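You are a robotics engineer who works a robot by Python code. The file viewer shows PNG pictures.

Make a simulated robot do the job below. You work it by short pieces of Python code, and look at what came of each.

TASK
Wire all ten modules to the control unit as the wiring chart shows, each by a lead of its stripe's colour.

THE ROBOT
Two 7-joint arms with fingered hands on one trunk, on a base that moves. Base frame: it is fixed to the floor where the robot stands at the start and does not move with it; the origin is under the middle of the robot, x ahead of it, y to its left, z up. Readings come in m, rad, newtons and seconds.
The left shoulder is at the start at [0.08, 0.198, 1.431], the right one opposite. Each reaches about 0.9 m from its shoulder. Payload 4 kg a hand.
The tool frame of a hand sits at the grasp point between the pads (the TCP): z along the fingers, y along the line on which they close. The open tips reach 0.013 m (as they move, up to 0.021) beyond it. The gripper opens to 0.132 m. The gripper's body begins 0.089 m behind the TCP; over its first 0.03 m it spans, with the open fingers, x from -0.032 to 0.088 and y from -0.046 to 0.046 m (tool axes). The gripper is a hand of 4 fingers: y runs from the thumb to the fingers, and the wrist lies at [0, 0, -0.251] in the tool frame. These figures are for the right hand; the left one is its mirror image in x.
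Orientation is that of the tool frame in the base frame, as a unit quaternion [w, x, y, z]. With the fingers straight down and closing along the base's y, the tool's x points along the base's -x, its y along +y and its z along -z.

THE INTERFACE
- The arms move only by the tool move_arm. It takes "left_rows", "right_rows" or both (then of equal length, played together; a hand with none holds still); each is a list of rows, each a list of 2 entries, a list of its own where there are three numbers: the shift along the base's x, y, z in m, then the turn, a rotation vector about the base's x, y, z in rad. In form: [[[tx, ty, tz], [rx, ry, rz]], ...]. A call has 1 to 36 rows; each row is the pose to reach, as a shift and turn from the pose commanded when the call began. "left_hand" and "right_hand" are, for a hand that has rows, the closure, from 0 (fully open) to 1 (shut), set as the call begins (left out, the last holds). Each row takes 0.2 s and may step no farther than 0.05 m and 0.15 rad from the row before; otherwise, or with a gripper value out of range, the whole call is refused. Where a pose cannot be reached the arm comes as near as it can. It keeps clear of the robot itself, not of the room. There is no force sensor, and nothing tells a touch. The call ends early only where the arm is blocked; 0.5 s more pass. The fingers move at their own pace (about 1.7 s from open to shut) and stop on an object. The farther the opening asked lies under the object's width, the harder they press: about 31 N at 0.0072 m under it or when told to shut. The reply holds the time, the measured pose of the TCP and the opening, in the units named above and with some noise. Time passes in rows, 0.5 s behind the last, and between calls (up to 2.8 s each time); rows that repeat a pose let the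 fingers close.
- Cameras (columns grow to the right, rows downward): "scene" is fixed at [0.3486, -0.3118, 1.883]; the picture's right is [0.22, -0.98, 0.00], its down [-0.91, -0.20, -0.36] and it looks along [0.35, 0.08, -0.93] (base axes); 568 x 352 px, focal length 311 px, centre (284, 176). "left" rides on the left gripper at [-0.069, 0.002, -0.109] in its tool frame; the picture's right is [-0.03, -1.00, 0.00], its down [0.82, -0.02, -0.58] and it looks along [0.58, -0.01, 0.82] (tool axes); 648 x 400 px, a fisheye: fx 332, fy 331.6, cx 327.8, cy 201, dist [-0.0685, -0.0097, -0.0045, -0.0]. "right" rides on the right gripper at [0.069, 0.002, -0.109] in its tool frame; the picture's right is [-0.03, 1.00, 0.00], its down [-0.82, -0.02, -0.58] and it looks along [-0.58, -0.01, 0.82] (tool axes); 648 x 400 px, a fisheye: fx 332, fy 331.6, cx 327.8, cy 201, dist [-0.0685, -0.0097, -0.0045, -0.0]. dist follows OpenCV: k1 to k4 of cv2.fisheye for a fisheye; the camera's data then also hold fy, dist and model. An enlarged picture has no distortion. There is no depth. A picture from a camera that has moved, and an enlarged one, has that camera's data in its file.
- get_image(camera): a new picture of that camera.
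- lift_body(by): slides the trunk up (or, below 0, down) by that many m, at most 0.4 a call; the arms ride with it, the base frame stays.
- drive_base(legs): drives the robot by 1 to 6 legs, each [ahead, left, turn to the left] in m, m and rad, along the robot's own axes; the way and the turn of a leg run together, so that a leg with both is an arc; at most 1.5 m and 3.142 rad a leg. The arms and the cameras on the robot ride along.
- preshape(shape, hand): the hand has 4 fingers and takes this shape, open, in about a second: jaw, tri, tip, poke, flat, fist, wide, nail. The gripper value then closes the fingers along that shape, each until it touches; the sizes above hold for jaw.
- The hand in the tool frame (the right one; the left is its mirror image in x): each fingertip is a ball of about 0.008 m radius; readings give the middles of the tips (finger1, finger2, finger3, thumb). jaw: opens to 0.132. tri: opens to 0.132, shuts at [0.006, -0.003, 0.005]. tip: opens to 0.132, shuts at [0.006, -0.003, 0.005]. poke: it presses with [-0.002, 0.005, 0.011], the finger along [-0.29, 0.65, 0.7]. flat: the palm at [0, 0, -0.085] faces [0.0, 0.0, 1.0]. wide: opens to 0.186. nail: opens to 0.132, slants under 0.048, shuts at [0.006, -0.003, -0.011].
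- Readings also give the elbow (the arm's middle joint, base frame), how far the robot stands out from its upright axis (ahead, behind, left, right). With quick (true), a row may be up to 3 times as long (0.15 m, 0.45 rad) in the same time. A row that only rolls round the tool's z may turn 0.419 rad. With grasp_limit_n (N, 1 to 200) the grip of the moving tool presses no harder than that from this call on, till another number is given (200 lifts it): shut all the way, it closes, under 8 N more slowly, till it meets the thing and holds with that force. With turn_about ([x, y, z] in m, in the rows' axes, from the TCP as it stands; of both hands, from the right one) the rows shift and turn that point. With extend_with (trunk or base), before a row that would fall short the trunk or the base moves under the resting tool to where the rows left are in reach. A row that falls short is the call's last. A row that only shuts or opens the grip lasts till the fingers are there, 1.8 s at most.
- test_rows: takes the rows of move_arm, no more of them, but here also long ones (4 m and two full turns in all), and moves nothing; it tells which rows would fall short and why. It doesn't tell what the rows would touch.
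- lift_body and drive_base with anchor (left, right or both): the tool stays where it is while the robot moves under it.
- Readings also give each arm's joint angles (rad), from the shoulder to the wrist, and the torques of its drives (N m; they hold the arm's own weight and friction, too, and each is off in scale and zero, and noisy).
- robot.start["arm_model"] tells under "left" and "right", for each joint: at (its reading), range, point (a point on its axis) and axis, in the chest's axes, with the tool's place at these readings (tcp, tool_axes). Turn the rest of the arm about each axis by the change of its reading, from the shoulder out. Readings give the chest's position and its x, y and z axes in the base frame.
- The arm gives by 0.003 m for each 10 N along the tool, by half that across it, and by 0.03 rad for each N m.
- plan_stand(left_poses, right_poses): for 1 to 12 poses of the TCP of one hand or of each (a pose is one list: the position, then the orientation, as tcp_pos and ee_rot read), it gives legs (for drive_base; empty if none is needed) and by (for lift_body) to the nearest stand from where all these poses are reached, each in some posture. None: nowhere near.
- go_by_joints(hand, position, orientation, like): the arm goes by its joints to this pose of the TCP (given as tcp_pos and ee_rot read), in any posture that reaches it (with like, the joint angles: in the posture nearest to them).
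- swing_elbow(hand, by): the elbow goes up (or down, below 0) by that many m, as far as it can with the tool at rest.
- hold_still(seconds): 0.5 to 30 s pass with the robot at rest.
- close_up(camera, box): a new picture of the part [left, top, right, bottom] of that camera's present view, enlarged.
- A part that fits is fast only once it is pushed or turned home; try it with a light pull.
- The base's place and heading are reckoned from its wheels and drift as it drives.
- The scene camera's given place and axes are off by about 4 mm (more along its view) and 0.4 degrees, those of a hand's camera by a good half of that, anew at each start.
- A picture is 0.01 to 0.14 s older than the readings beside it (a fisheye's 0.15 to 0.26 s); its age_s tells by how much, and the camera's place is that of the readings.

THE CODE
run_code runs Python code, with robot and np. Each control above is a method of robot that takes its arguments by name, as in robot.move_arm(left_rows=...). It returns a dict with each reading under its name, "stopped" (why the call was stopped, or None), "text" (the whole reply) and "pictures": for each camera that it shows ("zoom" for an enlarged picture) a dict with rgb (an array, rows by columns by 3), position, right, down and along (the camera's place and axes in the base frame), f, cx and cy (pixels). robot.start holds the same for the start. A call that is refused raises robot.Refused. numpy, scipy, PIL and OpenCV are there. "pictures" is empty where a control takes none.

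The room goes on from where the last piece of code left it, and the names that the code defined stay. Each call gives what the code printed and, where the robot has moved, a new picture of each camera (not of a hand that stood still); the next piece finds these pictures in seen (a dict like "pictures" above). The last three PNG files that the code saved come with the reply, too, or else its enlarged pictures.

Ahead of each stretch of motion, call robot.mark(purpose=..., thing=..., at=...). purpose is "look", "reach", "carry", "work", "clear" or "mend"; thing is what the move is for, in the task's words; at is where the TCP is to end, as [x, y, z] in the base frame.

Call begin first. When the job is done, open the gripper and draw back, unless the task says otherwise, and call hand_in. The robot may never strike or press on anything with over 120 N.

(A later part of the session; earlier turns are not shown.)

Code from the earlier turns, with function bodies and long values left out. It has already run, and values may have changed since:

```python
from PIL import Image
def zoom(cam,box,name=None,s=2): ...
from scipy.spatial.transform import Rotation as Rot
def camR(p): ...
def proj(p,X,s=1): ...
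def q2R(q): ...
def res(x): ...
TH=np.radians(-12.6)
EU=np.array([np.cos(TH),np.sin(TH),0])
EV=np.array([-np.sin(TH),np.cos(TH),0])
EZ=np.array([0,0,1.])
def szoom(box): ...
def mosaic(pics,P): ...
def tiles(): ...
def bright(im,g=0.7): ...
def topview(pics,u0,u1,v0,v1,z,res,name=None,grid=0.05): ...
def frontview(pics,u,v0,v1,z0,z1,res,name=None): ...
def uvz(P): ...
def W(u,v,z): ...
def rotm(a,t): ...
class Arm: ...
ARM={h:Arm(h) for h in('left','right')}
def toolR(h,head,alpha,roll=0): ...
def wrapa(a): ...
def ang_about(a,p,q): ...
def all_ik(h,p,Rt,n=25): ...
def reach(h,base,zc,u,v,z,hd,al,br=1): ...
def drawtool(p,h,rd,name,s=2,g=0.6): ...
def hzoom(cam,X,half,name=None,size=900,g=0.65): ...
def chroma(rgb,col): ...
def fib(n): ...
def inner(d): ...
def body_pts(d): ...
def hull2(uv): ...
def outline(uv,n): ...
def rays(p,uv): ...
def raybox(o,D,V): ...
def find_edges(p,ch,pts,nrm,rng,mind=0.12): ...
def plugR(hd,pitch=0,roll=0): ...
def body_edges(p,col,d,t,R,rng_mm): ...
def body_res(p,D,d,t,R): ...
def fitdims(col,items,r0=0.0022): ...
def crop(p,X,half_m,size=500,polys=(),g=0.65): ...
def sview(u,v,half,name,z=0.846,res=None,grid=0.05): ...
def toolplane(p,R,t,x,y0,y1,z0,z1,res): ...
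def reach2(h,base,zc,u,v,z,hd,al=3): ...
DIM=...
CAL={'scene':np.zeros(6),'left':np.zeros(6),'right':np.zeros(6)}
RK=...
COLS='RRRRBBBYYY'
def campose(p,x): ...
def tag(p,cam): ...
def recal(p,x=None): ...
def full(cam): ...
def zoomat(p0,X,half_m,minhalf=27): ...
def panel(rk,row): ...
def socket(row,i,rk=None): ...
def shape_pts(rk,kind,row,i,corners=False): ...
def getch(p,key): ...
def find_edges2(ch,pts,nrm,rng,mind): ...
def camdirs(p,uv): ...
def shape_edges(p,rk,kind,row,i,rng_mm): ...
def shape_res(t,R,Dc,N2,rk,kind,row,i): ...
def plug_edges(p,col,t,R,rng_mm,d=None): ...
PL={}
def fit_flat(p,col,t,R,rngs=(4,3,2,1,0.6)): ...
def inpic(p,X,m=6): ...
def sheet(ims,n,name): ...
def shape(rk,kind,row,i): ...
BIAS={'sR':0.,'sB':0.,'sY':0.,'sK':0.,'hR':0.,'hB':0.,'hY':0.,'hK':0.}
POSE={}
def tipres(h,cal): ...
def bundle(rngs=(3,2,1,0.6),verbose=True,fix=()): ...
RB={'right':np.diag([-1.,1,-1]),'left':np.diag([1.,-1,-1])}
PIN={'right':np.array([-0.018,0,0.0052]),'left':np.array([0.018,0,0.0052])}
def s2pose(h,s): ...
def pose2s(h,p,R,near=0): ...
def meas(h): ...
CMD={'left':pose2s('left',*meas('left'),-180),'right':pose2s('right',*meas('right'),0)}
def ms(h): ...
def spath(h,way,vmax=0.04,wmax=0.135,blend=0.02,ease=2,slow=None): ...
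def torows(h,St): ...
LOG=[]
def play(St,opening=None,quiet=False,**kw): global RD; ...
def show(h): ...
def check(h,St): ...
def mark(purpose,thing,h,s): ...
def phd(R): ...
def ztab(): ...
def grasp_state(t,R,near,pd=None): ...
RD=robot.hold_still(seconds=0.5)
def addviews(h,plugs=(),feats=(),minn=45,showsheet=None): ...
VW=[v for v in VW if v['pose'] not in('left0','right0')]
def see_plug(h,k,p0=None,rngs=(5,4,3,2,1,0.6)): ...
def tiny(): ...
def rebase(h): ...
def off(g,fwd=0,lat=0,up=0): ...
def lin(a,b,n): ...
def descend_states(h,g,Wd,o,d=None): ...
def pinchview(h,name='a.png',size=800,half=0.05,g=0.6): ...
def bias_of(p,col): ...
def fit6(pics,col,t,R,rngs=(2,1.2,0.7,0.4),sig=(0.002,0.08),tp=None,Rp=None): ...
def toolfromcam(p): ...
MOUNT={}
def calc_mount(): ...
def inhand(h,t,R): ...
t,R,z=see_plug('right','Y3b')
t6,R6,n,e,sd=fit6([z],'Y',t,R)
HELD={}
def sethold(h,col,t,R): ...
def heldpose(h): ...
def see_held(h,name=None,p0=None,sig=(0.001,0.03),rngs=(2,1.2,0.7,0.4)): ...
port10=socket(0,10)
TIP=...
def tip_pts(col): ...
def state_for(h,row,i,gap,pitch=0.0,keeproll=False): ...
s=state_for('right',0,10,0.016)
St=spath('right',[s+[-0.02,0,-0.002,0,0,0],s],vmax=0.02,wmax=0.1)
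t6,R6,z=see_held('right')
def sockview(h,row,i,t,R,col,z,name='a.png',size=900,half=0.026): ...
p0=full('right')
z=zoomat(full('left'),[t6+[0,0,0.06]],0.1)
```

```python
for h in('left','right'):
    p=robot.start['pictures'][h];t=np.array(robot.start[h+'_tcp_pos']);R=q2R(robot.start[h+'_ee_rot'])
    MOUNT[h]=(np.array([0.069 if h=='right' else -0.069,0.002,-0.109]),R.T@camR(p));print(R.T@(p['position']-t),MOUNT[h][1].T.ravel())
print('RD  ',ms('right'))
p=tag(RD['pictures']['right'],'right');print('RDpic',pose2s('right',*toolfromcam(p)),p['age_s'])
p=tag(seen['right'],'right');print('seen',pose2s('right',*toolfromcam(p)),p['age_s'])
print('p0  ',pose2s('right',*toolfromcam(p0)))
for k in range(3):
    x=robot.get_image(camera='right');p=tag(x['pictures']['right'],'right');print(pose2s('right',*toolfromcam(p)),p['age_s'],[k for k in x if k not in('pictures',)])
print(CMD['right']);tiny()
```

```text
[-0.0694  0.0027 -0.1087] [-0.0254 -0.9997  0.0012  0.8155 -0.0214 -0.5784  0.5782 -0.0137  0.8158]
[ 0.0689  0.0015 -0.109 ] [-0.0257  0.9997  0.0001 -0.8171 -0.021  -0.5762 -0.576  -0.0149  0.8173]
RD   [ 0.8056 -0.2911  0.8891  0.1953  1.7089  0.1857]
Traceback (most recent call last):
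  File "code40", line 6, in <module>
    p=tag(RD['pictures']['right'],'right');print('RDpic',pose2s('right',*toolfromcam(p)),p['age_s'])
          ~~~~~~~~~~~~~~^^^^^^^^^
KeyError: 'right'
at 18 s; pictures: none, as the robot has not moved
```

```python
p=tag(seen['right'],'right');print('seen',pose2s('right',*toolfromcam(p)),p['age_s'])
print('p0  ',pose2s('right',*toolfromcam(p0)))
for k in range(3):
    x=robot.get_image(camera='right');p=tag(x['pictures']['right'],'right');print(pose2s('right',*toolfromcam(p)),p['age_s'],[k for k in x if k not in('pictures',)])
print(CMD['right']);print(RD['text']);tiny()
```

```text
seen [ 0.8064 -0.2929  0.8912  0.0642  1.8704  0.1921] 0.184
p0   [ 0.8064 -0.2929  0.8912  0.0642  1.8704  0.1921]
[ 0.8064 -0.2929  0.8912  0.0642  1.8704  0.1921] 0.184 ['stopped', 'text', 'taken']
[ 0.8064 -0.2929  0.8912  0.0642  1.8704  0.1921] 0.184 ['stopped', 'text', 'taken']
[ 0.8064 -0.2929  0.8912  0.0642  1.8704  0.1921] 0.184 ['stopped', 'text', 'taken']
[ 0.8073 -0.292   0.8899 -0.2022  1.7777  0.2371]
time: 17.9
left_tcp_pos: [0.6782, -0.2285, 0.9871]
left_ee_rot: [-0.001, 0.11, 0.994, 0.001]
left_width: 0.0292
left_shape: tip
left_fingertips: [[-0.0175, 0.0234, 0.0057], [0.018, 0.0232, 0.0052], [0.0174, -0.0228, 0.0052], [-0.0177, -0.0232, 0.0055]]
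left_joint angles: [-0.522, 0.033, 0.641, 1.304, 2.07, 2.608, -2.121]
left_joint torques: [-0.51, 10.82, 12.56, 4.92, -0.28, 0.12, 0.06]
left_elbow: [0.4594, -0.0289, 1.1486]
right_tcp_pos: [0.705, -0.4559, 0.8938]
right_ee_rot: [0.015, 0.108, 0.994, 0.0]
right_width: 0.0088
right_shape: jaw
right_fingertips: [[0.0176, 0.0122, 0.004], [-0.0181, 0.0135, 0.006], [-0.0174, -0.0142, 0.0061], [0.0174, -0.0125, 0.005]]
right_joint angles: [0.08, 0.166, 0.33, 1.239, 2.426, 2.107, 0.766]
right_joint torques: [1.05, 12.05, 11.18, 7.49, 0.11, -0.01, 0.0]
right_elbow: [0.4017, -0.3613, 1.1338]
right joints allow a turn about the tool's z of: [2.269, -3.84]
trunk travel left (down, up): [-0.836, 0.004]
robot x, y, heading: [0.2318, -0.111, -0.221]
stands out: [0.588, 0.275, 0.289, 0.295]
chest position: [0.2388, -0.1108, 1.4301]
chest axes: [[0.9753, -0.2208, -0.0025], [0.2208, 0.9753, 0.0007], [0.0023, -0.0013, 1.0]]
at 18 s; pictures: none, as the robot has not moved
```

```python
def locate(h,feats,p0=None,main=None,rngs=(3.5,2,1,0.5),sig=(0.0015,0.003),name=None,verbose=True):
    """camera correction (own axes) from the rack's marks; returns pictures, correction"""
    p0=p0 or full(h);V=[]
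    for row,i in feats:
        z=main[1] if main and main[0]==(row,i) else zoomat(p0,socket(row,i)-0.011*EZ,0.026)
        if z is None: continue
        for kind in('stripe','hole'):
            if inpic(z,shape(RK,kind,row,i)[0],2): V.append(dict(p=z,f=(kind,row,i),w=4 if main and main[0]==(row,i) and kind=='hole' else 1))
    x=np.zeros(6);sg=np.r_[[sig[0]]*3,[sig[1]]*3]
    for rng in rngs:
        A_=[]
        for v in V:
            recal(v['p'],CAL[h]+x);v['D'],v['N']=shape_edges(v['p'],RK,*v['f'],rng)
            if len(v['D'])>=(10 if v['w']>1 else 17): A_.append(v)
        if not A_: break
        def rr(x):
            o=[]
            for v in A_:
                t,R=campose(v['p'],CAL[h]+x);kind,row,i=v['f'];pm=np.linalg.norm(socket(row,i)-t)/min(v['p']['f'],2000)
                o.append((shape_res(t,R,v['D'],v['N'],RK,*v['f'])-BIAS['h'+(COLS[i-1] if kind=='stripe' else 'K')]*pm)/np.hypot(0.6*pm,0.00008))
            return o
        ww=np.concatenate([np.full(len(v['D']),0.15*v['w']) for v in A_])
        for it in range(3):
            r0=np.concatenate(rr(x));J=np.array([(np.concatenate(rr(x+1e-6*e))-r0)/1e-6 for e in np.eye(6)]).T
            w=ww/(1+(r0/max(1.5,rng*3))**2)**2;A=J.T@(J*w[:,None])+np.diag(1/sg**2);x=x+np.linalg.solve(A,-J.T@(w*r0)-x/sg**2)
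    for v in V: recal(v['p'],CAL[h]+x)
    if verbose:
        Rc=p0['R0'];C=np.linalg.inv(A)[:3,:3];B=np.array([EU,EV,EZ])@Rc
        print('locate: shift mm',np.round(B@x[:3]*1000,2),'+-',np.round(np.sqrt(np.diag(B@C@B.T))*1000,2),'turn mrad',np.round(B@x[3:]*1000,1),' '.join('%s%d.%d:%d/%.1f'%(v['f'][0][0],v['f'][1],v['f'][2],len(v['D']),np.median(np.abs(r_))) for v,r_ in zip(A_,rr(x))))
    return x,V
def truetool(p):
    """tool pose that goes with the picture's present (corrected) camera pose"""
    h=p['cam'];Rn=camR(p)@Rot.from_rotvec(CAL[h][3:]).as_matrix().T;tn=p['position']-Rn@CAL[h][:3]
    R=Rn@MOUNT[h][1].T;return tn-R@MOUNT[h][0],R
F=[(0,10),(0,7),(0,6),(0,5),(0,4),(1,6),(1,5)]
for k in range(3):
    p0=full('right');x,V=locate('right',F,p0)
    print('  RD',ms('right'),'\n  pic',pose2s('right',*toolfromcam(p0)),'\n  true',pose2s('right',*truetool(V[0]['p'])),RD['chest position'])
    if k<2: RD=robot.hold_still(seconds=0.5)
tiny()
```

```text
locate: shift mm [ 0.62  1.55 -1.61] +- [0.34 0.24 0.38] turn mrad [0.5 1.4 0.9] h0.10:28/0.1 s0.7:28/1.1 h0.7:28/3.0 s0.6:28/1.0 h0.6:28/2.1 s0.5:28/1.0 h0.5:28/1.5 s0.4:25/0.3 s1.6:17/0.2
  RD [ 0.8056 -0.2911  0.8891  0.1953  1.7089  0.1857] 
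  pic [ 0.8064 -0.2929  0.8912  0.0642  1.8704  0.1921] 
  true [ 0.8069 -0.2912  0.8895  0.1151  1.7891  0.2184] [0.2388, -0.1108, 1.4301]
locate: shift mm [ 0.57  1.56 -1.64] +- [0.34 0.25 0.38] turn mrad [0.5 1.4 0.9] h0.10:28/0.1 s0.7:28/1.2 h0.7:28/2.8 s0.6:28/1.1 h0.6:28/2.1 s0.5:28/0.9 h0.5:28/1.3 s0.4:25/0.4 s1.6:17/0.1
  RD [ 0.8074 -0.2909  0.8899  0.1949  1.8229  0.1981] 
  pic [ 0.806  -0.2931  0.8913  0.0665  1.873   0.1875] 
  true [ 0.8065 -0.2914  0.8895  0.1152  1.7825  0.2152] [0.2384, -0.1107, 1.4301]
locate: shift mm [ 0.66  1.55 -1.65] +- [0.34 0.25 0.38] turn mrad [0.6 1.4 1. ] h0.10:28/0.2 s0.7:28/1.0 h0.7:28/3.1 s0.6:28/1.1 h0.6:28/2.2 s0.5:28/1.0 h0.5:28/1.5 s0.4:25/0.3 s1.6:17/0.2
  RD [ 0.8075 -0.2908  0.8898  0.1949  1.8229  0.1981] 
  pic [ 0.8061 -0.2931  0.8913  0.0645  1.8624  0.1885] 
  true [ 0.8065 -0.2914  0.8895  0.1206  1.7846  0.2208] [0.2385, -0.1107, 1.4301]
at 20 s; pictures: scene
```

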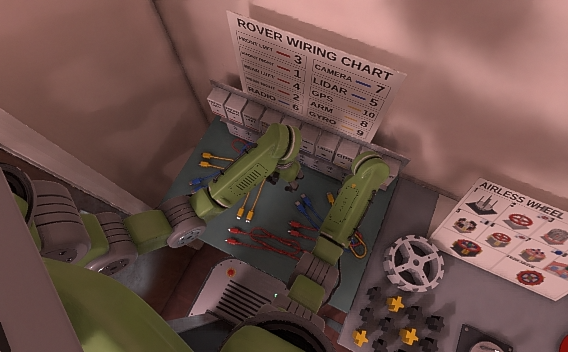

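```python
def bundle(rngs=(3,2,1,0.6),verbose=True,fix=()):
    names=[];x0=[];pri=[]
    def add(n,v,mu,sg):
        names.append(n);x0.append(v);pri.append((v,1e-8) if n[0] in fix else (mu,sg))
    for c in CAL:
        for j in range(6): add(('cal',c,j),CAL[c][j],0,(0.01 if c=='scene' else 0.0025) if j<3 else (0.01 if c=='scene' else 0.004))
    for k,v in RK.items(): add(('rk',k),v,{'du':0,'dv':0,'pl':0.052,'pu':0.064}.get(k,v),{'du':0.001,'dv':0.001,'pl':0.00003,'pu':0.00004}.get(k,0.01))
    for c in DIM:
        for k,v in DIM[c].items(): add(('dim',c,k),v,v,0.002)
    for k,v in BIAS.items(): add(('b',k),v,0,0.7 if k[0]=='s' else 0.3)
    for k in sorted({v['plug'] for v in VW if 'plug' in v}):
        t,R=PLB[k]
        for j,v in enumerate((t[0],t[1],np.arctan2(R[1,0],R[0,0]))): add(('pl',k,j),v,v,1.)
    for k in sorted({v['pose'] for v in VW if v['p']['cam']!='scene'}):
        for j in range(6): add(('po',k,j),POSE.get(k,np.zeros(6))[j],0,0.001 if j<3 else 0.002)
    idx={n:i for i,n in enumerate(names)};x=np.array(x0,float);mu,sg=np.array(pri).T
    def un(x):
        rk={k:float(x[idx['rk',k]]) for k in RK};dim={c:{k:float(x[idx['dim',c,k]]) for k in DIM[c]} for c in DIM};return rk,dim
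    def vpose(v,x):
        c=v['p']['cam'];cal=x[idx['cal',c,0]:idx['cal',c,0]+6]
        if c!='scene': cal=cal+x[idx['po',v['pose'],0]:idx['po',v['pose'],0]+6]
        return cal
    def vplug(v,x,rk,dim):
        j=idx['pl',v['plug'],0];return np.array([x[j],x[j+1],rk['zp']+(dim[v['plug'][0]]['H']-0.0125)/2]),plugR(x[j+2])
    def vres(v,x,rk,dim):
        p=v['p'];t,R=campose(p,vpose(v,x));s='s' if p['cam']=='scene' else 'h'
        if 'plug' in v:
            col=v['plug'][0];tp,Rp=vplug(v,x,rk,dim);r_=raybox(t,v['D']@R.T,tp+inner(dim[col])@Rp.T)-dim[col]['r'];X=tp
        else:
            kind,row,i=v['feat'];col=COLS[i-1] if kind=='stripe' else 'K';r_=shape_res(t,R,v['D'],v['N'],rk,kind,row,i);X=socket(row,i,rk)
        dist=np.linalg.norm(X-t);pm=dist/min(p['f'],2000)
        return (r_-x[idx['b',s+col]]*pm)/np.hypot(0.6*pm,0.00005)
    for rng in rngs:
        rk,dim=un(x);act=[]
        for v in VW:
            if v.get('done') and rng>0.7:
                if len(v['D'])>=8: act.append(v)
                continue
            p=recal(v['p'],vpose(v,x))
            if 'plug' in v: v['D']=plug_edges(p,v['plug'][0],*vplug(v,x,rk,dim),rng,dim[v['plug'][0]])[::2]
            else: v['D'],v['N']=shape_edges(p,rk,*v['feat'],rng)
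            if len(v['D'])>=8: act.append(v)
        for it in range(3):
            rk,dim=un(x);A=np.diag(1/sg**2);b=-(x-mu)/sg**2;allr=[]
            for h in('left','right'):
                j=idx['cal',h,0];r0=tipres(h,x[j:j+6]);J=np.array([(tipres(h,x[j:j+6]+1e-6*e)-r0)/1e-6 for e in np.eye(6)]).T
                A[j:j+6,j:j+6]+=J.T@J;b[j:j+6]-=J.T@r0
            for v in act:
                c=v['p']['cam'];dep=[idx['cal',c,j] for j in range(6)];s='s' if c=='scene' else 'h'
                if 'plug' in v: col=v['plug'][0];dep+=[idx['pl',v['plug'],j] for j in range(3)]+[idx['dim',col,k] for k in DIM[col]]+[idx['rk','zp'],idx['b',s+col]]
                else:
                    kind,row,i=v['feat'];col=COLS[i-1] if kind=='stripe' else 'K';q='l' if row==0 else 'u'
                    ks=['u','v','yaw','z'+q,'p'+q]+(['du','dv'] if row else [])+(['sd'+q,'sw'+q,'sh'+q] if kind=='stripe' else ['hoff']+{'R':['rd'],'B':['bw','bh'],'Y':['yw','yh']}[COLS[i-1]])
                    dep+=[idx['rk',k] for k in ks]+[idx['b',s+col]]
                r0=vres(v,x,rk,dim);J=np.zeros((len(r0),len(dep)))
                for m,j in enumerate(dep):
                    x2=x.copy();x2[j]+=1e-6;J[:,m]=(vres(v,x2,*(un(x2) if names[j][0] in('rk','dim') else (rk,dim)))-r0)/1e-6
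                if c!='scene': dep+=[idx['po',v['pose'],j] for j in range(6)];J=np.c_[J,J[:,:6]]
                w=1/(1+(r0/max(1.5,rng*2))**2)*min(1,8/len(r0))*(0.3 if c=='scene' else 1)
                A[np.ix_(dep,dep)]+=J.T@(J*w[:,None]);b[dep]-=J.T@(w*r0);v['res']=np.median(np.abs(r0));allr.append(v['res'])
            x=x+np.linalg.solve(A,b)
    for v in act: v['done']=True
    sd=np.sqrt(np.diag(np.linalg.inv(A)));rk,dim=un(x);RK.update(rk)
    for c in DIM: DIM[c].update(dim[c])
    for c in CAL: CAL[c]=x[idx['cal',c,0]:idx['cal',c,0]+6].copy()
    for k in BIAS: BIAS[k]=float(x[idx['b',k]])
    for v in VW:
        if 'plug' in v:
            PLB[v['plug']]=vplug(v,x,rk,dim)
            if v['plug'] not in MOVED: PL[v['plug']]=PLB[v['plug']]
        if v['p']['cam']!='scene': POSE[v['pose']]=x[idx['po',v['pose'],0]:idx['po',v['pose'],0]+6].copy()
    if verbose:
        for c in CAL: print(c,np.round(CAL[c]*1000,2),'+-',np.round(sd[idx['cal',c,0]:idx['cal',c,0]+6]*1000,2))
        print(' '.join('%s=%.2f(%.2f)'%(k,v*1000,sd[idx['rk',k]]*1000) for k,v in RK.items()))
        print({c:{k:round(v*1000,2) for k,v in DIM[c].items()} for c in DIM},{k:round(v,2) for k,v in BIAS.items()})
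        print('median res %.2f'%np.median(allr),'bad',[(v.get('plug',v.get('feat')),v['pose'],round(float(v['res']),1)) for v in act if v['res']>1.5])
PLB=dict(PL);MOVED={'Y3a','Y3b'}
for v in V: 
    if len(v['D'])>=17: VW.append(dict(p=v['p'],feat=v['f'],pose='rightA'))
POSE['rightA']=x.copy()
# left camera: enlarged views that reach the rack
zl1=tag(zoom('left',[480,0,620,90]),'left');zl2=tag(zoom('left',[380,0,648,150]),'left');zl3=tag(zoom('left',[480,0,648,150]),'left')
for z in(zl1,zl2,zl3): print(z['f'],[(row,i) for row in(0,1) for i in range(1,11) if inpic(z,shape_pts(RK,'stripe',row,i,True)[0])])
bundle()
sheet([bright(z['rgb']) for z in(zl1,zl2,zl3)],3,'a.png')
```

```text
368.9 [(0, 8), (0, 9), (0, 10), (1, 7)]
326.0 [(0, 7), (0, 8), (0, 9), (0, 10), (1, 7)]
328.3 [(0, 7), (0, 8), (0, 9), (0, 10), (1, 7)]
scene [ 3.65 -5.57  2.93 -1.32 -8.62 -1.58] +- [2.55 3.63 0.98 3.32 2.32 2.16]
left [ 1.24 -0.42  1.18  0.81  0.99  3.29] +- [0.42 0.42 0.85 2.27 2.24 2.21]
right [-0.85 -0.57  3.22 -0.24 -2.12  1.28] +- [0.43 0.41 0.52 2.22 1.82 1.9 ]
u=843.07(0.71) v=-60.00(0.65) yaw=0.81(2.24) zl=885.76(0.74) zu=990.75(0.84) du=0.01(0.35) dv=-0.04(0.25) pl=52.01(0.03) pu=64.00(0.04) swl=39.04(0.08) shl=4.95(0.06) sdl=19.92(0.06) swu=46.17(0.33) shu=6.67(0.31) sdu=22.81(0.38) rd=6.61(0.25) bw=12.96(0.17) bh=8.95(0.12) yw=13.25(0.07) yh=5.65(0.06) zp=846.88(0.74) hoff=0.38(0.07)
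{'R': {'L': 27.6, 'W': 13.77, 'H': 13.07, 'r': 3.08}, 'B': {'L': 27.92, 'W': 15.84, 'H': 13.0, 'r': 3.12}, 'Y': {'L': 28.11, 'W': 15.97, 'H': 13.21, 'r': 3.28}} {'sR': 0.5, 'sB': 0.2, 'sY': 0.34, 'sK': 0.22, 'hR': -0.0, 'hB': -0.01, 'hY': 0.08, 'hK': 0.06}
median res 0.29 bad []
at 20 s; pictures: a.png
```

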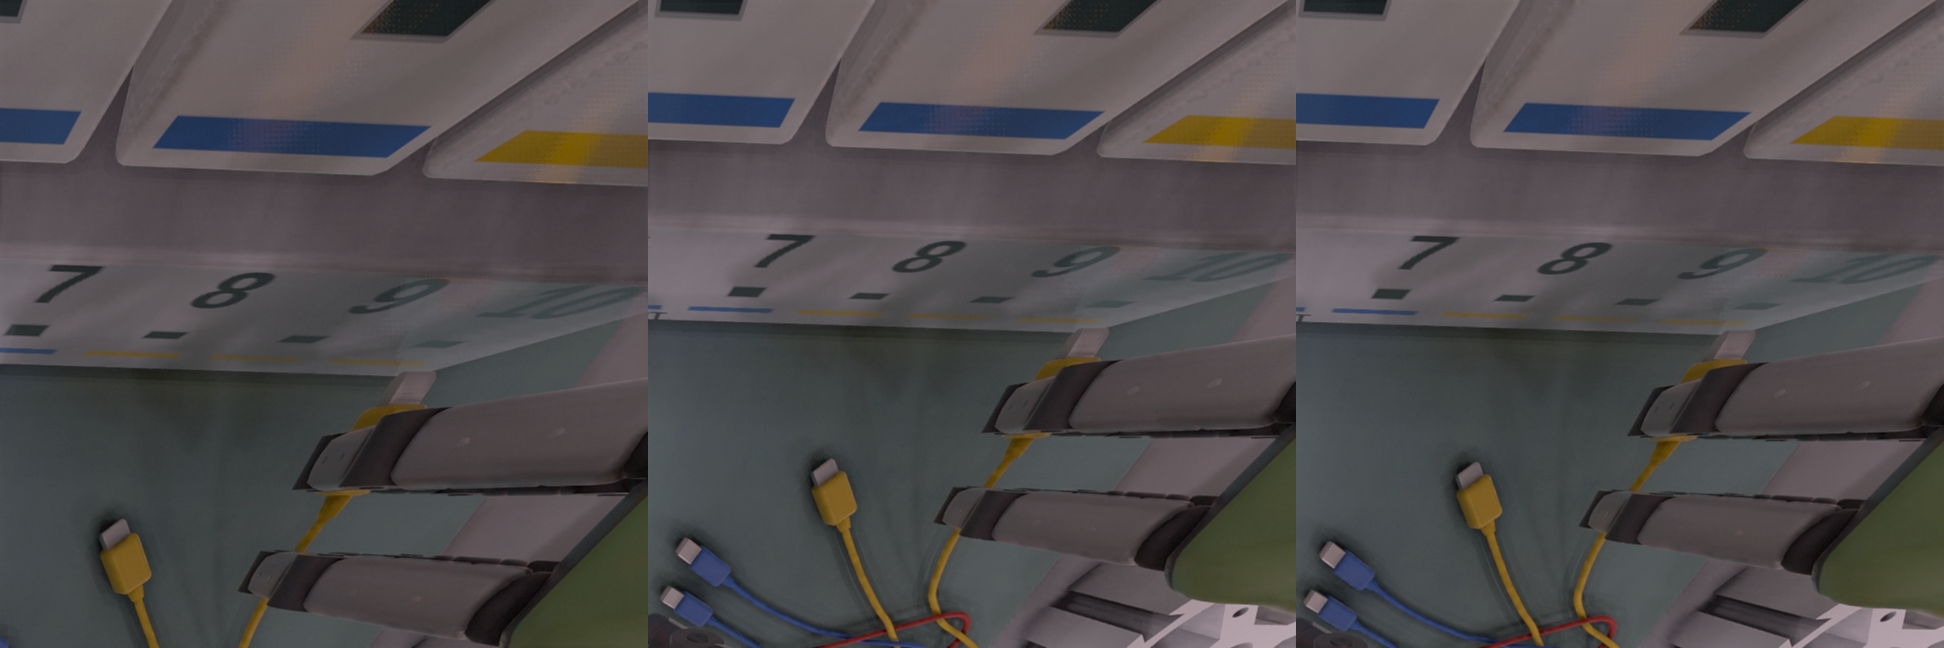

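```python
def inhand_T(h,H):
    B=RB[h];e=Rot.from_matrix(B.T@H['R']).as_euler('ZYX',degrees=True);return np.round(np.r_[B.T@(H['t']-PIN[h])*1000,e[0],-e[1],e[2]],2)
def sethold(h,col,t,R,p):
    pt,Rt=truetool(p);HELD[h]=dict(col=col,t=Rt.T@(t-pt),R=Rt.T@R)
def heldpose(p):
    pt,Rt=truetool(p);H=HELD[p['cam']];return pt+Rt@H['t'],Rt@H['R']
def see_held(h,z,sig=(0.0008,0.02),rngs=(2,1.2,0.7,0.4),upd=True):
    t,R=heldpose(z);col=HELD[h]['col'];t6,R6,n,e,sd=fit6([z],col,t,R,rngs,sig)
    old=HELD[h];sethold(h,col,t6,R6,z);print('held',inhand_T(h,HELD[h]),'n',n,'res %.2f'%e,'sd',np.round(sd[:3]*1000,2),np.round(np.degrees(sd[3:]),1))
    if not upd: HELD[h]=old
    return t6,R6
def relerr(row,i,t,R,col):
    o,n,l=panel(RK,row);B=np.array([n,l,EZ]).T;c=socket(row,i);tip=t+TIP[col]['L']*R[:,0];e=Rot.from_matrix(B.T@R).as_euler('ZYX',degrees=True)
    a=B.T@(tip-c);f=B.T@(t-c);print('tip: ahead %.2f left %.2f up %.2f | front face: ahead %.2f left %.2f up %.2f | yaw %.1f pitch %.1f roll %.1f'%(*(a*1000),*(f*1000),e[0],-e[1],e[2]));return a,f,np.array([e[0],-e[1],e[2]])
# start value from the flat grasp
HELD['right']=dict(col='Y',t=PIN['right']+RB['right']@np.array([0.0205,-0.001,-0.005]),R=RB['right']@plugR(0,np.radians(-2.6)))
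p0=full('right');z=zoomat(p0,[socket(0,10)-0.04*EU,socket(0,10)],0.018)
x,V=locate('right',F,p0,main=((0,10),z))
t6,R6=see_held('right',z,sig=(0.002,0.03),rngs=(3,2,1.2,0.7,0.4));relerr(0,10,t6,R6,'Y')
a=sockview('right',0,10,t6,R6,'Y',z,None,700,0.028)
pL=full('left');zL=zoomat(pL,[t6],0.03)
xl,VL=locate('left',[(0,10),(0,9)],pL,main=((0,10),zL));recal(zL,CAL['left']+xl)
b=sockview('left',0,10,t6,R6,'Y',zL,None,700,0.028);sheet([a,b],2,'a.png')
```

```text
locate: shift mm [ 0.22  1.42 -0.81] +- [0.3  0.22 0.32] turn mrad [ 0.5 -0.   0.5] h0.10:28/0.1 s0.7:28/0.1 h0.7:28/0.1 s0.6:28/0.2 h0.6:28/0.1 s0.5:28/0.1 h0.5:28/0.1 s0.4:25/0.1 s1.6:17/0.2
held [20.07  0.43 -4.45  0.91 -1.13 -0.43] n 58 res 0.45 sd [0.39 0.1  0.5 ] [0.9 1.  0.4]
tip: ahead -7.83 left 3.09 up 1.04 | front face: ahead -16.83 left 2.94 up 0.92 | yaw 1.0 pitch 0.7 roll -0.2
locate: shift mm [-0.17 -0.67  0.4 ] +- [0.78 1.03 1.24] turn mrad [-1.   0.1  0.2] s0.10:24/0.2 s0.9:28/0.1
at 20 s; pictures: a.png
```

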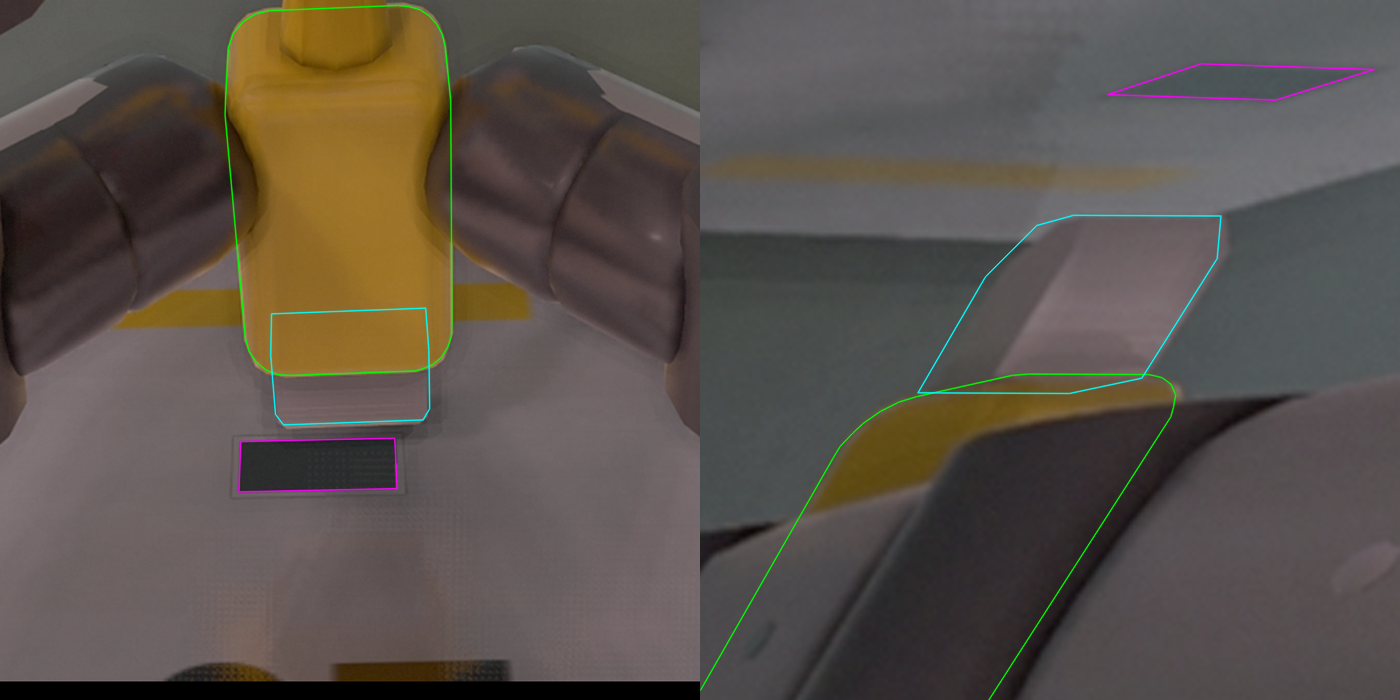

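```python
def corrected(h,row,i,t,R,col,ahead,dz=0.0,pitch=None,rot=True):
    """CMD state that brings the tip to 'ahead' (m, + is inside) on the socket's axis"""
    o,n,l=panel(RK,row);B=np.array([n,l,EZ]).T;e=Rot.from_matrix(B.T@R).as_euler('ZYX')
    pt=-e[1] if pitch is None else np.radians(pitch)
    Rd=B@plugR(0,pt,e[2] if col=='R' else 0) if rot else R
    tip=t+TIP[col]['L']*R[:,0];tipd=socket(row,i)+ahead*n+dz*EZ
    p,Rt=s2pose(h,CMD[h]);tipc=p+Rt@(HELD[h]['t']+TIP[col]['L']*HELD[h]['R'][:,0]);dR=Rd@R.T
    return pose2s(h,tipc+(tipd-tip)+dR@(p-tipc),dR@Rt,CMD[h][3])
def look(h,row,i,feats,name='a.png',size=700,upd=True,**kw):
    p0=full(h);t,R=heldpose(p0);col=HELD[h]['col'];z=zoomat(p0,[t-0.024*R[:,0],socket(row,i)],0.017)
    x,V=locate(h,[(row,i)]+[f for f in feats if f!=(row,i)],p0,main=((row,i),z),**kw);recal(z,CAL[h]+x)
    t,R=see_held(h,z,upd=upd);relerr(row,i,t,R,col);tp=pose2s(h,*truetool(z),CMD[h][3]);print('hand-CMD',np.round((tp-CMD[h])*[1000,1000,1000,1,1,1],2),'torq',RD[h+'_joint torques'])
    im=sockview(h,row,i,t,R,col,z,name,size,0.028);return t,R,z,x,V
s=corrected('right',0,10,t6,R6,'Y',-0.0015,dz=-0.0002);print(s-CMD['right'])
mark('work','yellow lead, plug into port 10','right',s+[0.0105,0,0,0,0,0])
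mid=s+[-0.003,0,0,0,0,0]
play({'right':[ (CMD['right']+mid)/2,mid,s]})
t6,R6,z,x,V=look('right',0,10,F)
```

```text
[ 0.0063 -0.0026 -0.0012 -0.9659 -0.0051  0.2391]
right t=21.2 [ 0.8124 -0.295   0.8882] [-1.   1.5  0.3] err mm [-1.2 -0.3 -0.5] deg [ 0.2 -0.3 -0.2] w=8.5 q [0.09 0.19 0.32 1.21 2.44 2.09 0.79]
locate: shift mm [0.07 0.11 0.28] +- [0.36 0.25 0.34] turn mrad [-0.4 -0.1 -0.3] h0.10:16/0.1 s0.7:28/0.1 h0.7:28/0.1 s0.6:28/0.1 h0.6:28/0.1 s0.5:28/0.2 h0.5:28/0.1
held [20.21  0.35 -4.61  0.88 -0.99 -0.57] n 56 res 0.35 sd [0.29 0.08 0.36] [0.8 0.7 0.3]
tip: ahead -0.80 left -0.79 up -0.63 | front face: ahead -9.80 left -0.76 up -0.73 | yaw -0.2 pitch 0.6 roll -0.3
hand-CMD [-0.54 -0.14  0.44  0.12 -0.15 -0.14] torq [0.75, 12.45, 11.2, 7.66, 0.05, 0.02, 0.0]
at 21 s; pictures: scene, right, a.png
```

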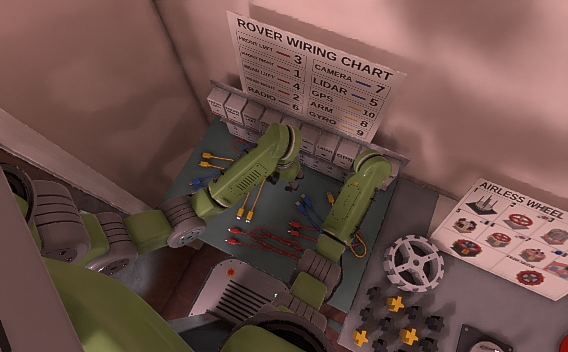

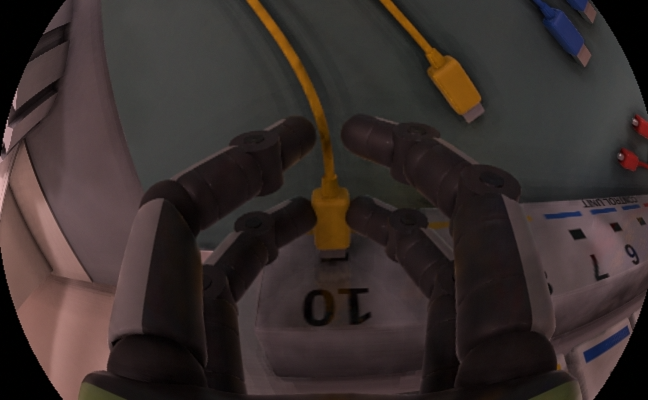

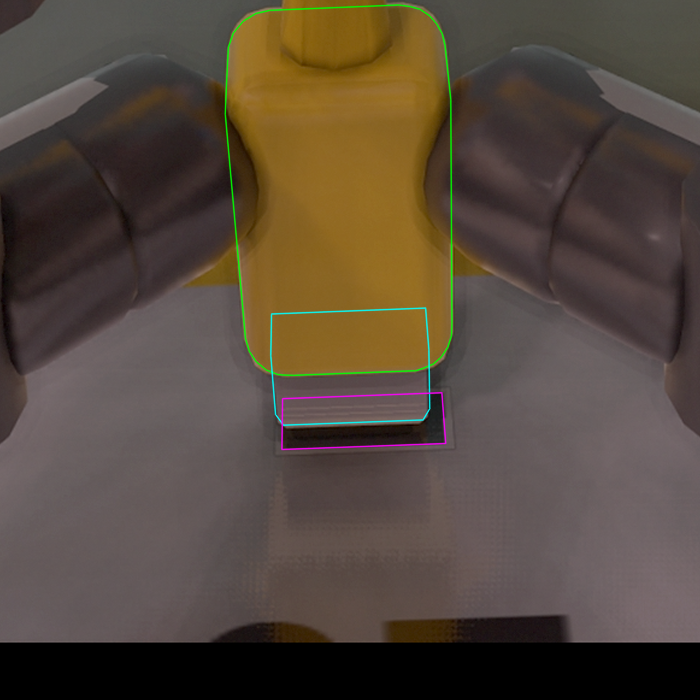

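```python
s0=corrected('right',0,10,t6,R6,'Y',-0.0008,dz=-0.0001,rot=False);print(s0-CMD['right'])
play({'right':[s0,s0+[0.001,0,0,0,0,0],s0+[0.003,0,0,0,0,0],s0+[0.005,0,0,0,0,0]]})
t6,R6,z,x,V=look('right',0,10,F)
```

```text
[ 0.      0.0008  0.0005  0.     -0.      0.    ]
right t=22.5 [ 0.8172 -0.2923  0.8881] [-1.1  1.4  0.3] err mm [-1.5  1.5 -1. ] deg [ 0.1 -0.4 -0.2] w=8.5 q [0.08 0.22 0.31 1.19 2.44 2.09 0.8 ]
locate: shift mm [-1.97  0.91  1.94] +- [0.35 0.26 0.33] turn mrad [0.5 0.3 0.3] h0.10:23/0.5 s0.7:28/0.1 h0.7:28/0.2 s0.6:28/0.2 h0.6:28/0.0 s0.5:28/0.2 h0.5:28/0.1
held [20.03  0.12 -5.12  0.56 -1.34 -0.46] n 63 res 0.33 sd [0.27 0.08 0.34] [0.7 0.8 0.3]
tip: ahead 2.23 left 0.65 up -1.12 | front face: ahead -6.76 left 0.74 up -1.14 | yaw -0.5 pitch 0.1 roll -0.1
hand-CMD [-2.32  0.79  0.06  0.1  -0.29 -0.12] torq [0.81, 15.44, 12.05, 7.82, 0.32, -0.52, 0.01]
at 23 s; pictures: scene, right, a.png
```

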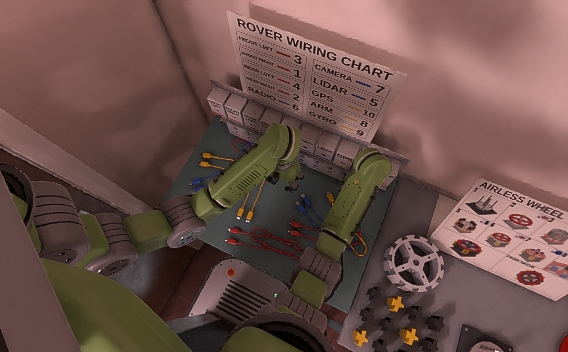

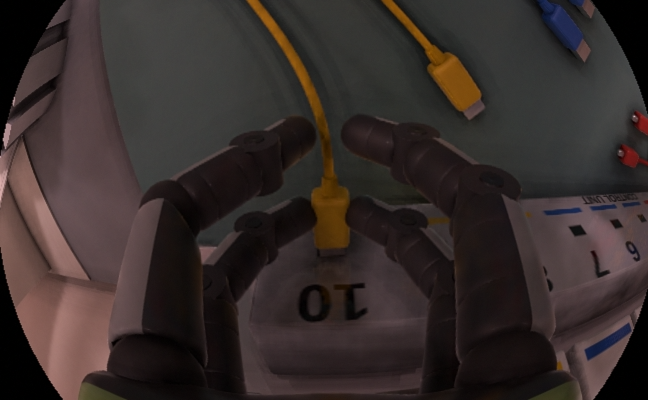

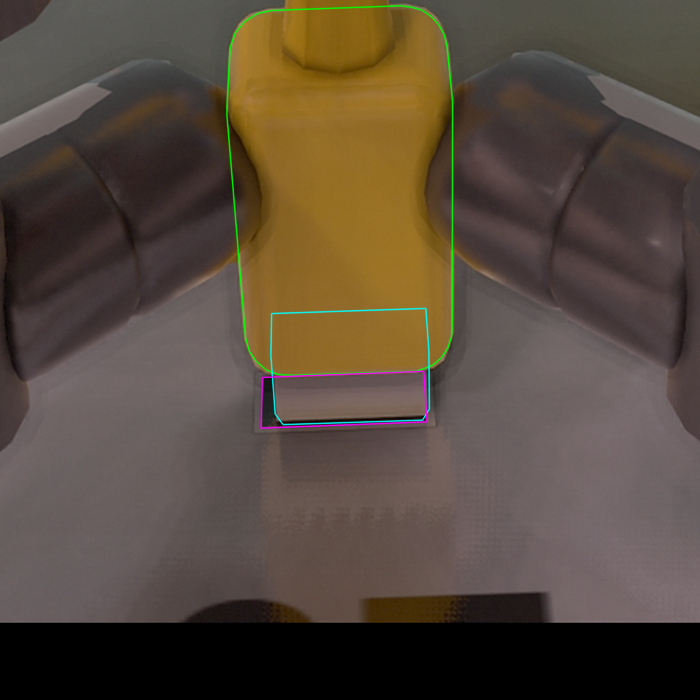

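```python
def jac(h,rd,point):
    q=np.array(rd[h+'_joint angles']);p,Rt,P,A=ARM[h].fk(q,True);X=p+Rt@point
    return np.c_[np.cross(A,X-P),A]   # tau = J @ (force, moment), chest axes = rack axes
def wrench(h,a,b,point=None):
    J=jac(h,b,PIN[h] if point is None else point);dt=np.array(b[h+'_joint torques'])-np.array(a[h+'_joint torques'])
    sg=np.array([0.35,0.45,0.35,0.25,0.08,0.08,0.05])
    F_=np.linalg.lstsq(J[:,:3]/sg[:,None],dt/sg,rcond=None)[0];return F_,(dt-J[:,:3]@F_)/sg
for zz,xx in((0.01,-0.04),(-0.04,-0.03),(-0.09,-0.035),(-0.13,-0.053),(-0.16,-0.04)):
    for a in(LOG[-2],LOG[-3]):
        F_,e=wrench('right',a,LOG[-1],np.array([xx,0,zz]));print(zz,F_.round(1),e.round(1),round(float(e@e),1))
pL=full('left');p,R=meas('right');X=p+R@np.array([-0.045,0,-0.125]);print(proj(pL,X))
z=tag(zoom('left',[600,0,648,130]),'left');print(z['f'],proj(z,X));Image.fromarray(bright(z['rgb'],0.6)).save('a.png')
```

```text
0.01 [ 4.5  0.5 -1.4] [ 1.4  2.9 -0.4 -1.8  0.5  0.6  0.7] 15.1
0.01 [ 4.1  0.5 -0.8] [ 0.4  3.5 -0.9 -1.7 -0.   0.7  0.6] 16.9
-0.04 [ 5.5  0.6 -1.6] [ 1.6  2.5 -0.5 -1.5  0.7  0.7  0.6] 12.7
-0.04 [ 5.1  0.6 -1. ] [ 0.6  3.1 -1.  -1.4  0.1  0.8  0.6] 13.8
-0.09 [ 7.1  0.6 -2. ] [ 1.8  1.9 -0.6 -0.9  1.1  0.7  0.7] 10.1
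-0.09 [ 6.7  0.6 -1.4] [ 0.8  2.5 -1.  -0.8  0.4  0.9  0.7] 10.0
-0.13 [ 9.2  0.3 -2.3] [ 1.7  1.1 -0.7 -0.1  1.8  0.5  0.7] 8.5
-0.13 [ 8.9  0.4 -1.7] [ 0.8  1.7 -1.1 -0.1  1.   0.8  0.7] 6.9
-0.16 [10.9  0.2 -2.4] [ 1.6  0.3 -0.9  0.5  2.3 -0.1  0.5] 8.9
-0.16 [10.7  0.3 -1.9] [ 0.9  0.9 -1.3  0.5  1.4  0.2  0.6] 5.8
[[671.3483  60.7417]]
355.7 [[2454.4381 -287.6333]]
at 23 s; pictures: a.png
```

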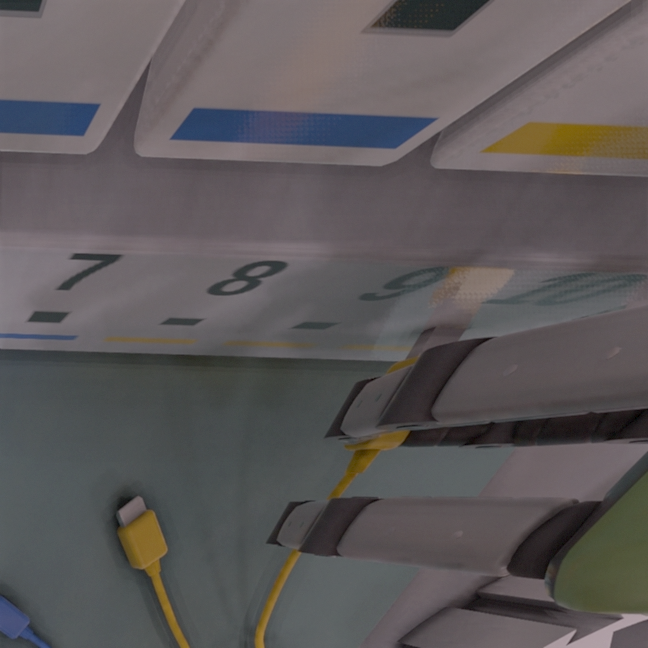

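```python
def turn_about_tip(h,s,dpitch,x=None):
    col=HELD[h]['col'];p,Rt=s2pose(h,s);c=p+Rt@(HELD[h]['t']+(TIP[col]['L'] if x is None else x)*HELD[h]['R'][:,0])
    dR=Rot.from_rotvec(-np.radians(dpitch)*EV).as_matrix();return pose2s(h,c+dR@(p-c),dR@Rt,s[3])
s=turn_about_tip('right',CMD['right'],3)+[0,-0.0005,0.0007,0,0,0];print(s-CMD['right'])
play({'right':lin(CMD['right'],s,3)})
t6,R6,z,x,V=look('right',0,10,F)
```

```text
[-0.0002 -0.0005 -0.0008 -0.0035  2.9994  0.0613]
right t=23.5 [ 0.8162 -0.2922  0.8878] [-1.1  4.3  0.5] err mm [-2.2  2.2 -0.6] deg [ 0.1 -0.4 -0. ] w=8.4 q [0.09 0.17 0.31 1.25 2.48 2.03 0.82]
locate: shift mm [-1.27 -0.1   0.74] +- [0.34 0.25 0.33] turn mrad [1.7 0.6 0.3] h0.10:16/0.0 s0.7:28/0.1 h0.7:28/0.1 s0.6:28/0.1 h0.6:28/0.0 s0.5:28/0.1 h0.5:28/0.1
held [20.14  0.42 -5.63  1.48 -2.07 -0.44] n 61 res 0.40 sd [0.28 0.08 0.33] [0.7 0.8 0.3]
tip: ahead 2.87 left 0.45 up -0.75 | front face: ahead -6.13 left 0.38 up -1.13 | yaw 0.4 pitch 2.4 roll -0.0
hand-CMD [-1.86  0.62  0.36  0.12 -0.34 -0.01] torq [0.43, 13.7, 12.16, 8.4, 0.2, -0.3, 0.04]
at 24 s; pictures: scene, a.png
```

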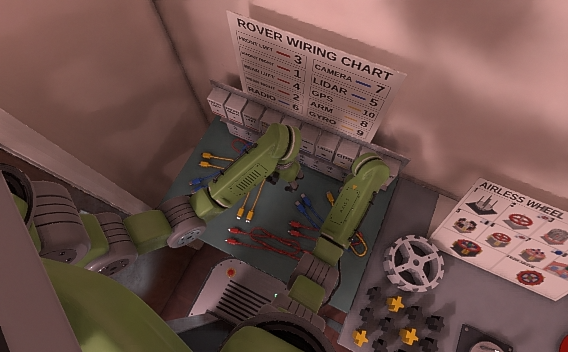

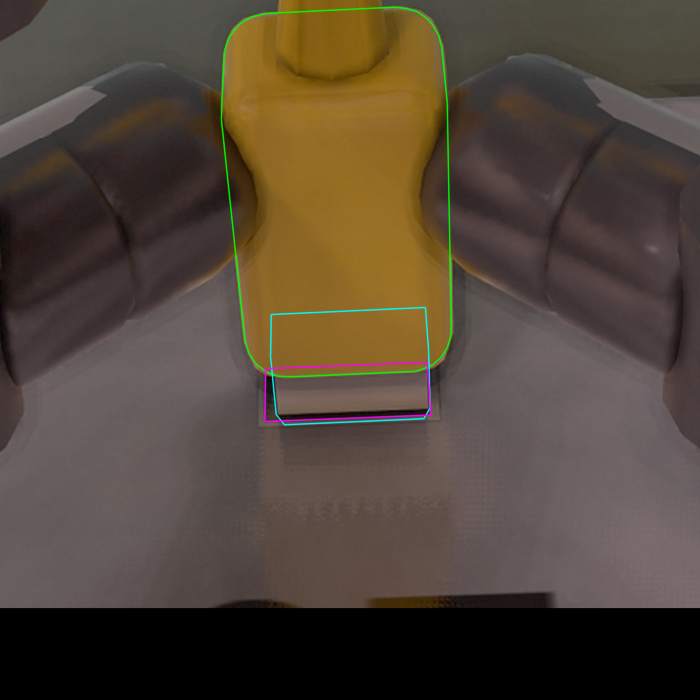

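```python
s=CMD['right']+[0.004,-0.0003,0.0003,0,0,0]
play({'right':lin(CMD['right'],s,3)})
t6,R6,z,x,V=look('right',0,10,F);print(RD['right_fingertips'])
print(wrench('right',LOG[-4],LOG[-1]))
```

```text
right t=24.5 [ 0.8185 -0.2936  0.8878] [-1.2  4.6  0.4] err mm [-4.   1.1 -0.8] deg [-0.  -0.2 -0.1] w=8.5 q [0.09 0.18 0.3  1.25 2.48 2.02 0.83]
locate: shift mm [-0.89 -1.11  1.73] +- [0.36 0.24 0.34] turn mrad [1.6 2.3 1.4] h0.10:15/0.1 s0.7:28/0.3 h0.7:28/0.2 s0.6:28/0.2 h0.6:28/0.1 s0.5:28/0.2 h0.5:28/0.3
held [19.86  0.37 -5.93  1.49 -2.6  -0.28] n 61 res 0.46 sd [0.29 0.08 0.34] [0.7 0.7 0.3]
tip: ahead 4.23 left 0.17 up -0.94 | front face: ahead -4.77 left 0.11 up -1.26 | yaw 0.4 pitch 2.0 roll 0.2
hand-CMD [-4.25  0.69  0.18  0.09 -0.15  0.01] torq [0.72, 16.58, 13.06, 8.84, 0.27, -1.1, 0.05]
[[0.0176, 0.0122, 0.004], [-0.0178, 0.013, 0.0053], [-0.0184, -0.0131, 0.0057], [0.0174, -0.0125, 0.005]]
(array([ 7.5095,  0.1482, -1.4284]), array([ 0.9206,  1.7608, -0.8152, -0.5404,  0.3415,  0.3502,  1.0844]))
at 25 s; pictures: scene, a.png
```

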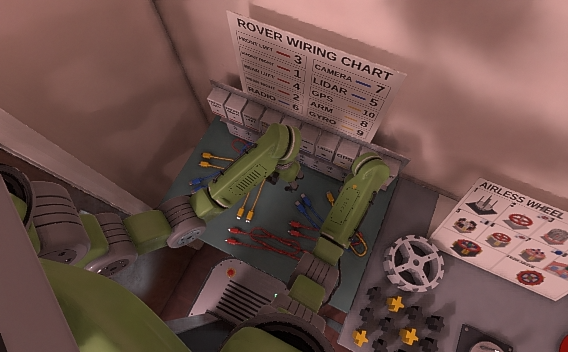

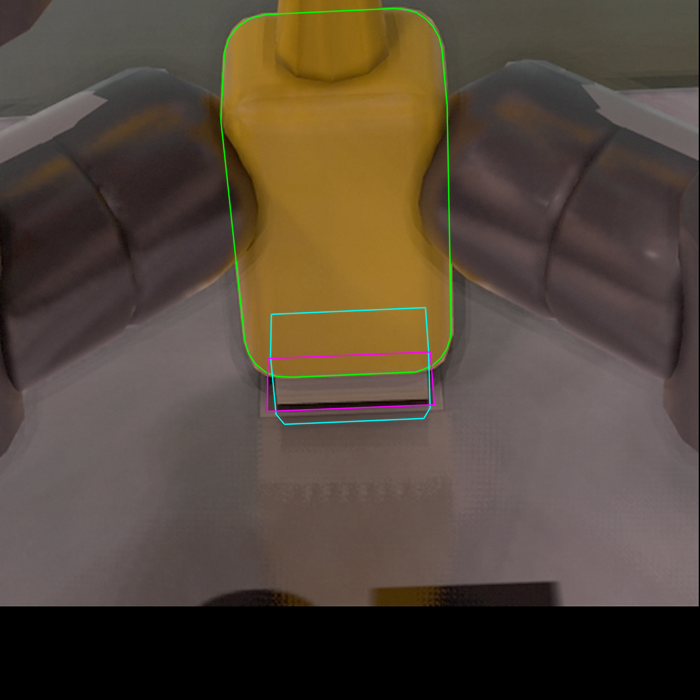

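```python
s=CMD['right']+[0.006,0,0.0006,0,0,0]
play({'right':lin(CMD['right'],s,4)})
t6,R6,z,x,V=look('right',0,10,F);print(RD['right_fingertips'])
for zz,xx in((0.01,-0.04),(-0.06,-0.03),(-0.13,-0.053)):
    F_,e=wrench('right',LOG[-5],LOG[-1],np.array([xx,0,zz]));print(zz,F_.round(1),e.round(1),round(float(e@e),1))
```

```text
right t=25.7 [ 0.8241 -0.2941  0.888 ] [-1.1  4.6  0.4] err mm [-4.4  0.5 -1.2] deg [ 0.1 -0.2 -0.1] w=8.5 q [0.09 0.2  0.3  1.22 2.48 2.01 0.83]
locate: shift mm [-0.19  0.08 -0.51] +- [0.67 0.41 0.59] turn mrad [ 1.1  0.6 -1.6] s0.7:28/0.1 h0.7:28/0.1 s0.6:28/0.1 h0.6:28/0.1 s0.5:28/0.2 h0.5:26/0.2
held [19.65  0.22 -6.    1.02 -2.95 -0.46] n 57 res 0.78 sd [0.3  0.09 0.35] [0.7 0.7 0.3]
tip: ahead 9.71 left -0.22 up -1.06 | front face: ahead 0.71 left -0.21 up -1.33 | yaw -0.1 pitch 1.8 roll -0.1
hand-CMD [-4.57  0.54 -0.43  0.1  -0.07 -0.14] torq [0.81, 16.97, 13.51, 8.94, 0.26, -1.33, 0.07]
[[0.0176, 0.0122, 0.004], [-0.0178, 0.013, 0.0053], [-0.0184, -0.0131, 0.0057], [0.0174, -0.0125, 0.005]]
0.01 [ 8.9 -0.1 -1.9] [ 1.   1.6 -0.3 -0.8  0.6  0.4  1.4] 6.9
-0.06 [11.8 -0.2 -2.4] [ 1.1  0.4 -0.5  0.2  1.   0.1  1.3] 4.5
-0.13 [17.3 -0.8 -2.9] [ 0.9 -2.1 -1.1  2.   1.9 -1.8  0.8] 18.2
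at 26 s; pictures: scene, right, a.png
```

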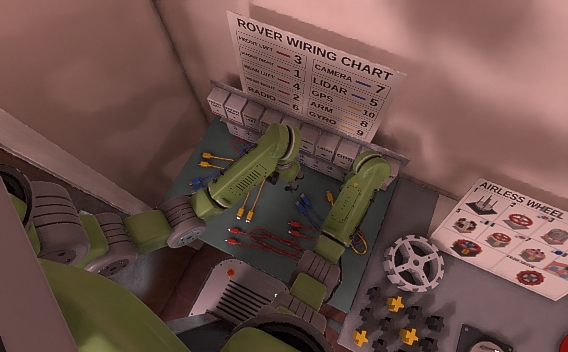

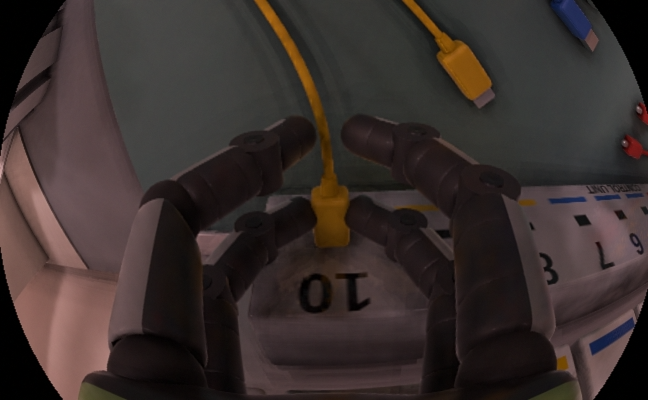

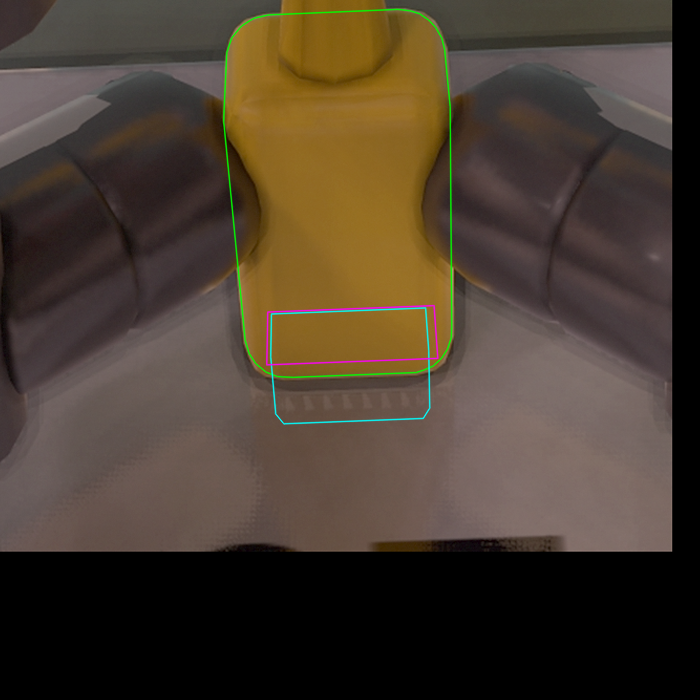

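```python
s=CMD['right']+[0.0025,0,0,0,0,0]
play({'right':lin(CMD['right'],s,2)})
t6,R6,z,x,V=look('right',0,10,F,name='a.png',size=500,upd=False)
print(wrench('right',LOG[-6],LOG[-1])[0])
s=CMD['right']+[-0.0085,0,0,0,0,0]
play({'right':lin(CMD['right'],s,3)})
t6,R6,z,x,V=look('right',0,10,F,name='b.png',size=500,upd=False)
print(wrench('right',LOG[-7],LOG[-1])[0])
```

```text
right t=26.4 [ 0.8239 -0.2925  0.8877] [-1.2  4.5  0.4] err mm [-7.1  2.2 -1.5] deg [-0.  -0.3 -0.1] w=8.5 q [0.09 0.21 0.29 1.22 2.49 2.01 0.84]
locate: shift mm [-0.01 -0.75  1.08] +- [0.67 0.41 0.59] turn mrad [0.1 0.6 0.6] s0.7:28/0.2 h0.7:28/0.1 s0.6:28/0.1 h0.6:28/0.1 s0.5:28/0.1 h0.5:26/0.1
held [19.45  0.1  -6.24  0.85 -3.43 -0.55] n 57 res 0.71 sd [0.3  0.1  0.35] [0.7 0.7 0.3]
tip: ahead 10.31 left -0.01 up -1.36 | front face: ahead 1.32 left 0.02 up -1.56 | yaw -0.2 pitch 1.3 roll -0.2
hand-CMD [-6.29  0.89 -0.41  0.1  -0.05 -0.13] torq [-0.32, 19.04, 14.35, 9.36, 0.48, -1.8, 0.06]
[12.7012  0.7759 -2.9735]
right t=27.3 [ 0.824  -0.2932  0.89  ] [-1.   4.9  0.4] err mm [1.5 1.5 0.7] deg [ 0.2  0.1 -0.2] w=8.4 q [0.09 0.18 0.3  1.24 2.48 2.02 0.83]
locate: shift mm [0.29 0.73 0.96] +- [0.67 0.41 0.59] turn mrad [ 2.3 -0.1 -1.4] s0.7:28/0.1 h0.7:28/0.1 s0.6:28/0.1 h0.6:28/0.1 s0.5:28/0.1 h0.5:28/0.1
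held [19.66  0.33 -6.28  0.95 -3.1  -0.61] n 55 res 0.91 sd [0.34 0.09 0.34] [0.7 1.1 0.3]
tip: ahead 9.41 left -0.20 up -0.16 | front face: ahead 0.42 left -0.18 up -0.45 | yaw -0.1 pitch 1.9 roll -0.4
hand-CMD [ 1.08  0.44  0.65  0.16  0.17 -0.2 ] torq [1.02, 12.15, 11.21, 7.66, 0.22, 0.38, -0.04]
[-1.9161  0.6283  1.5018]
at 27 s; pictures: scene, a.png, b.png
```

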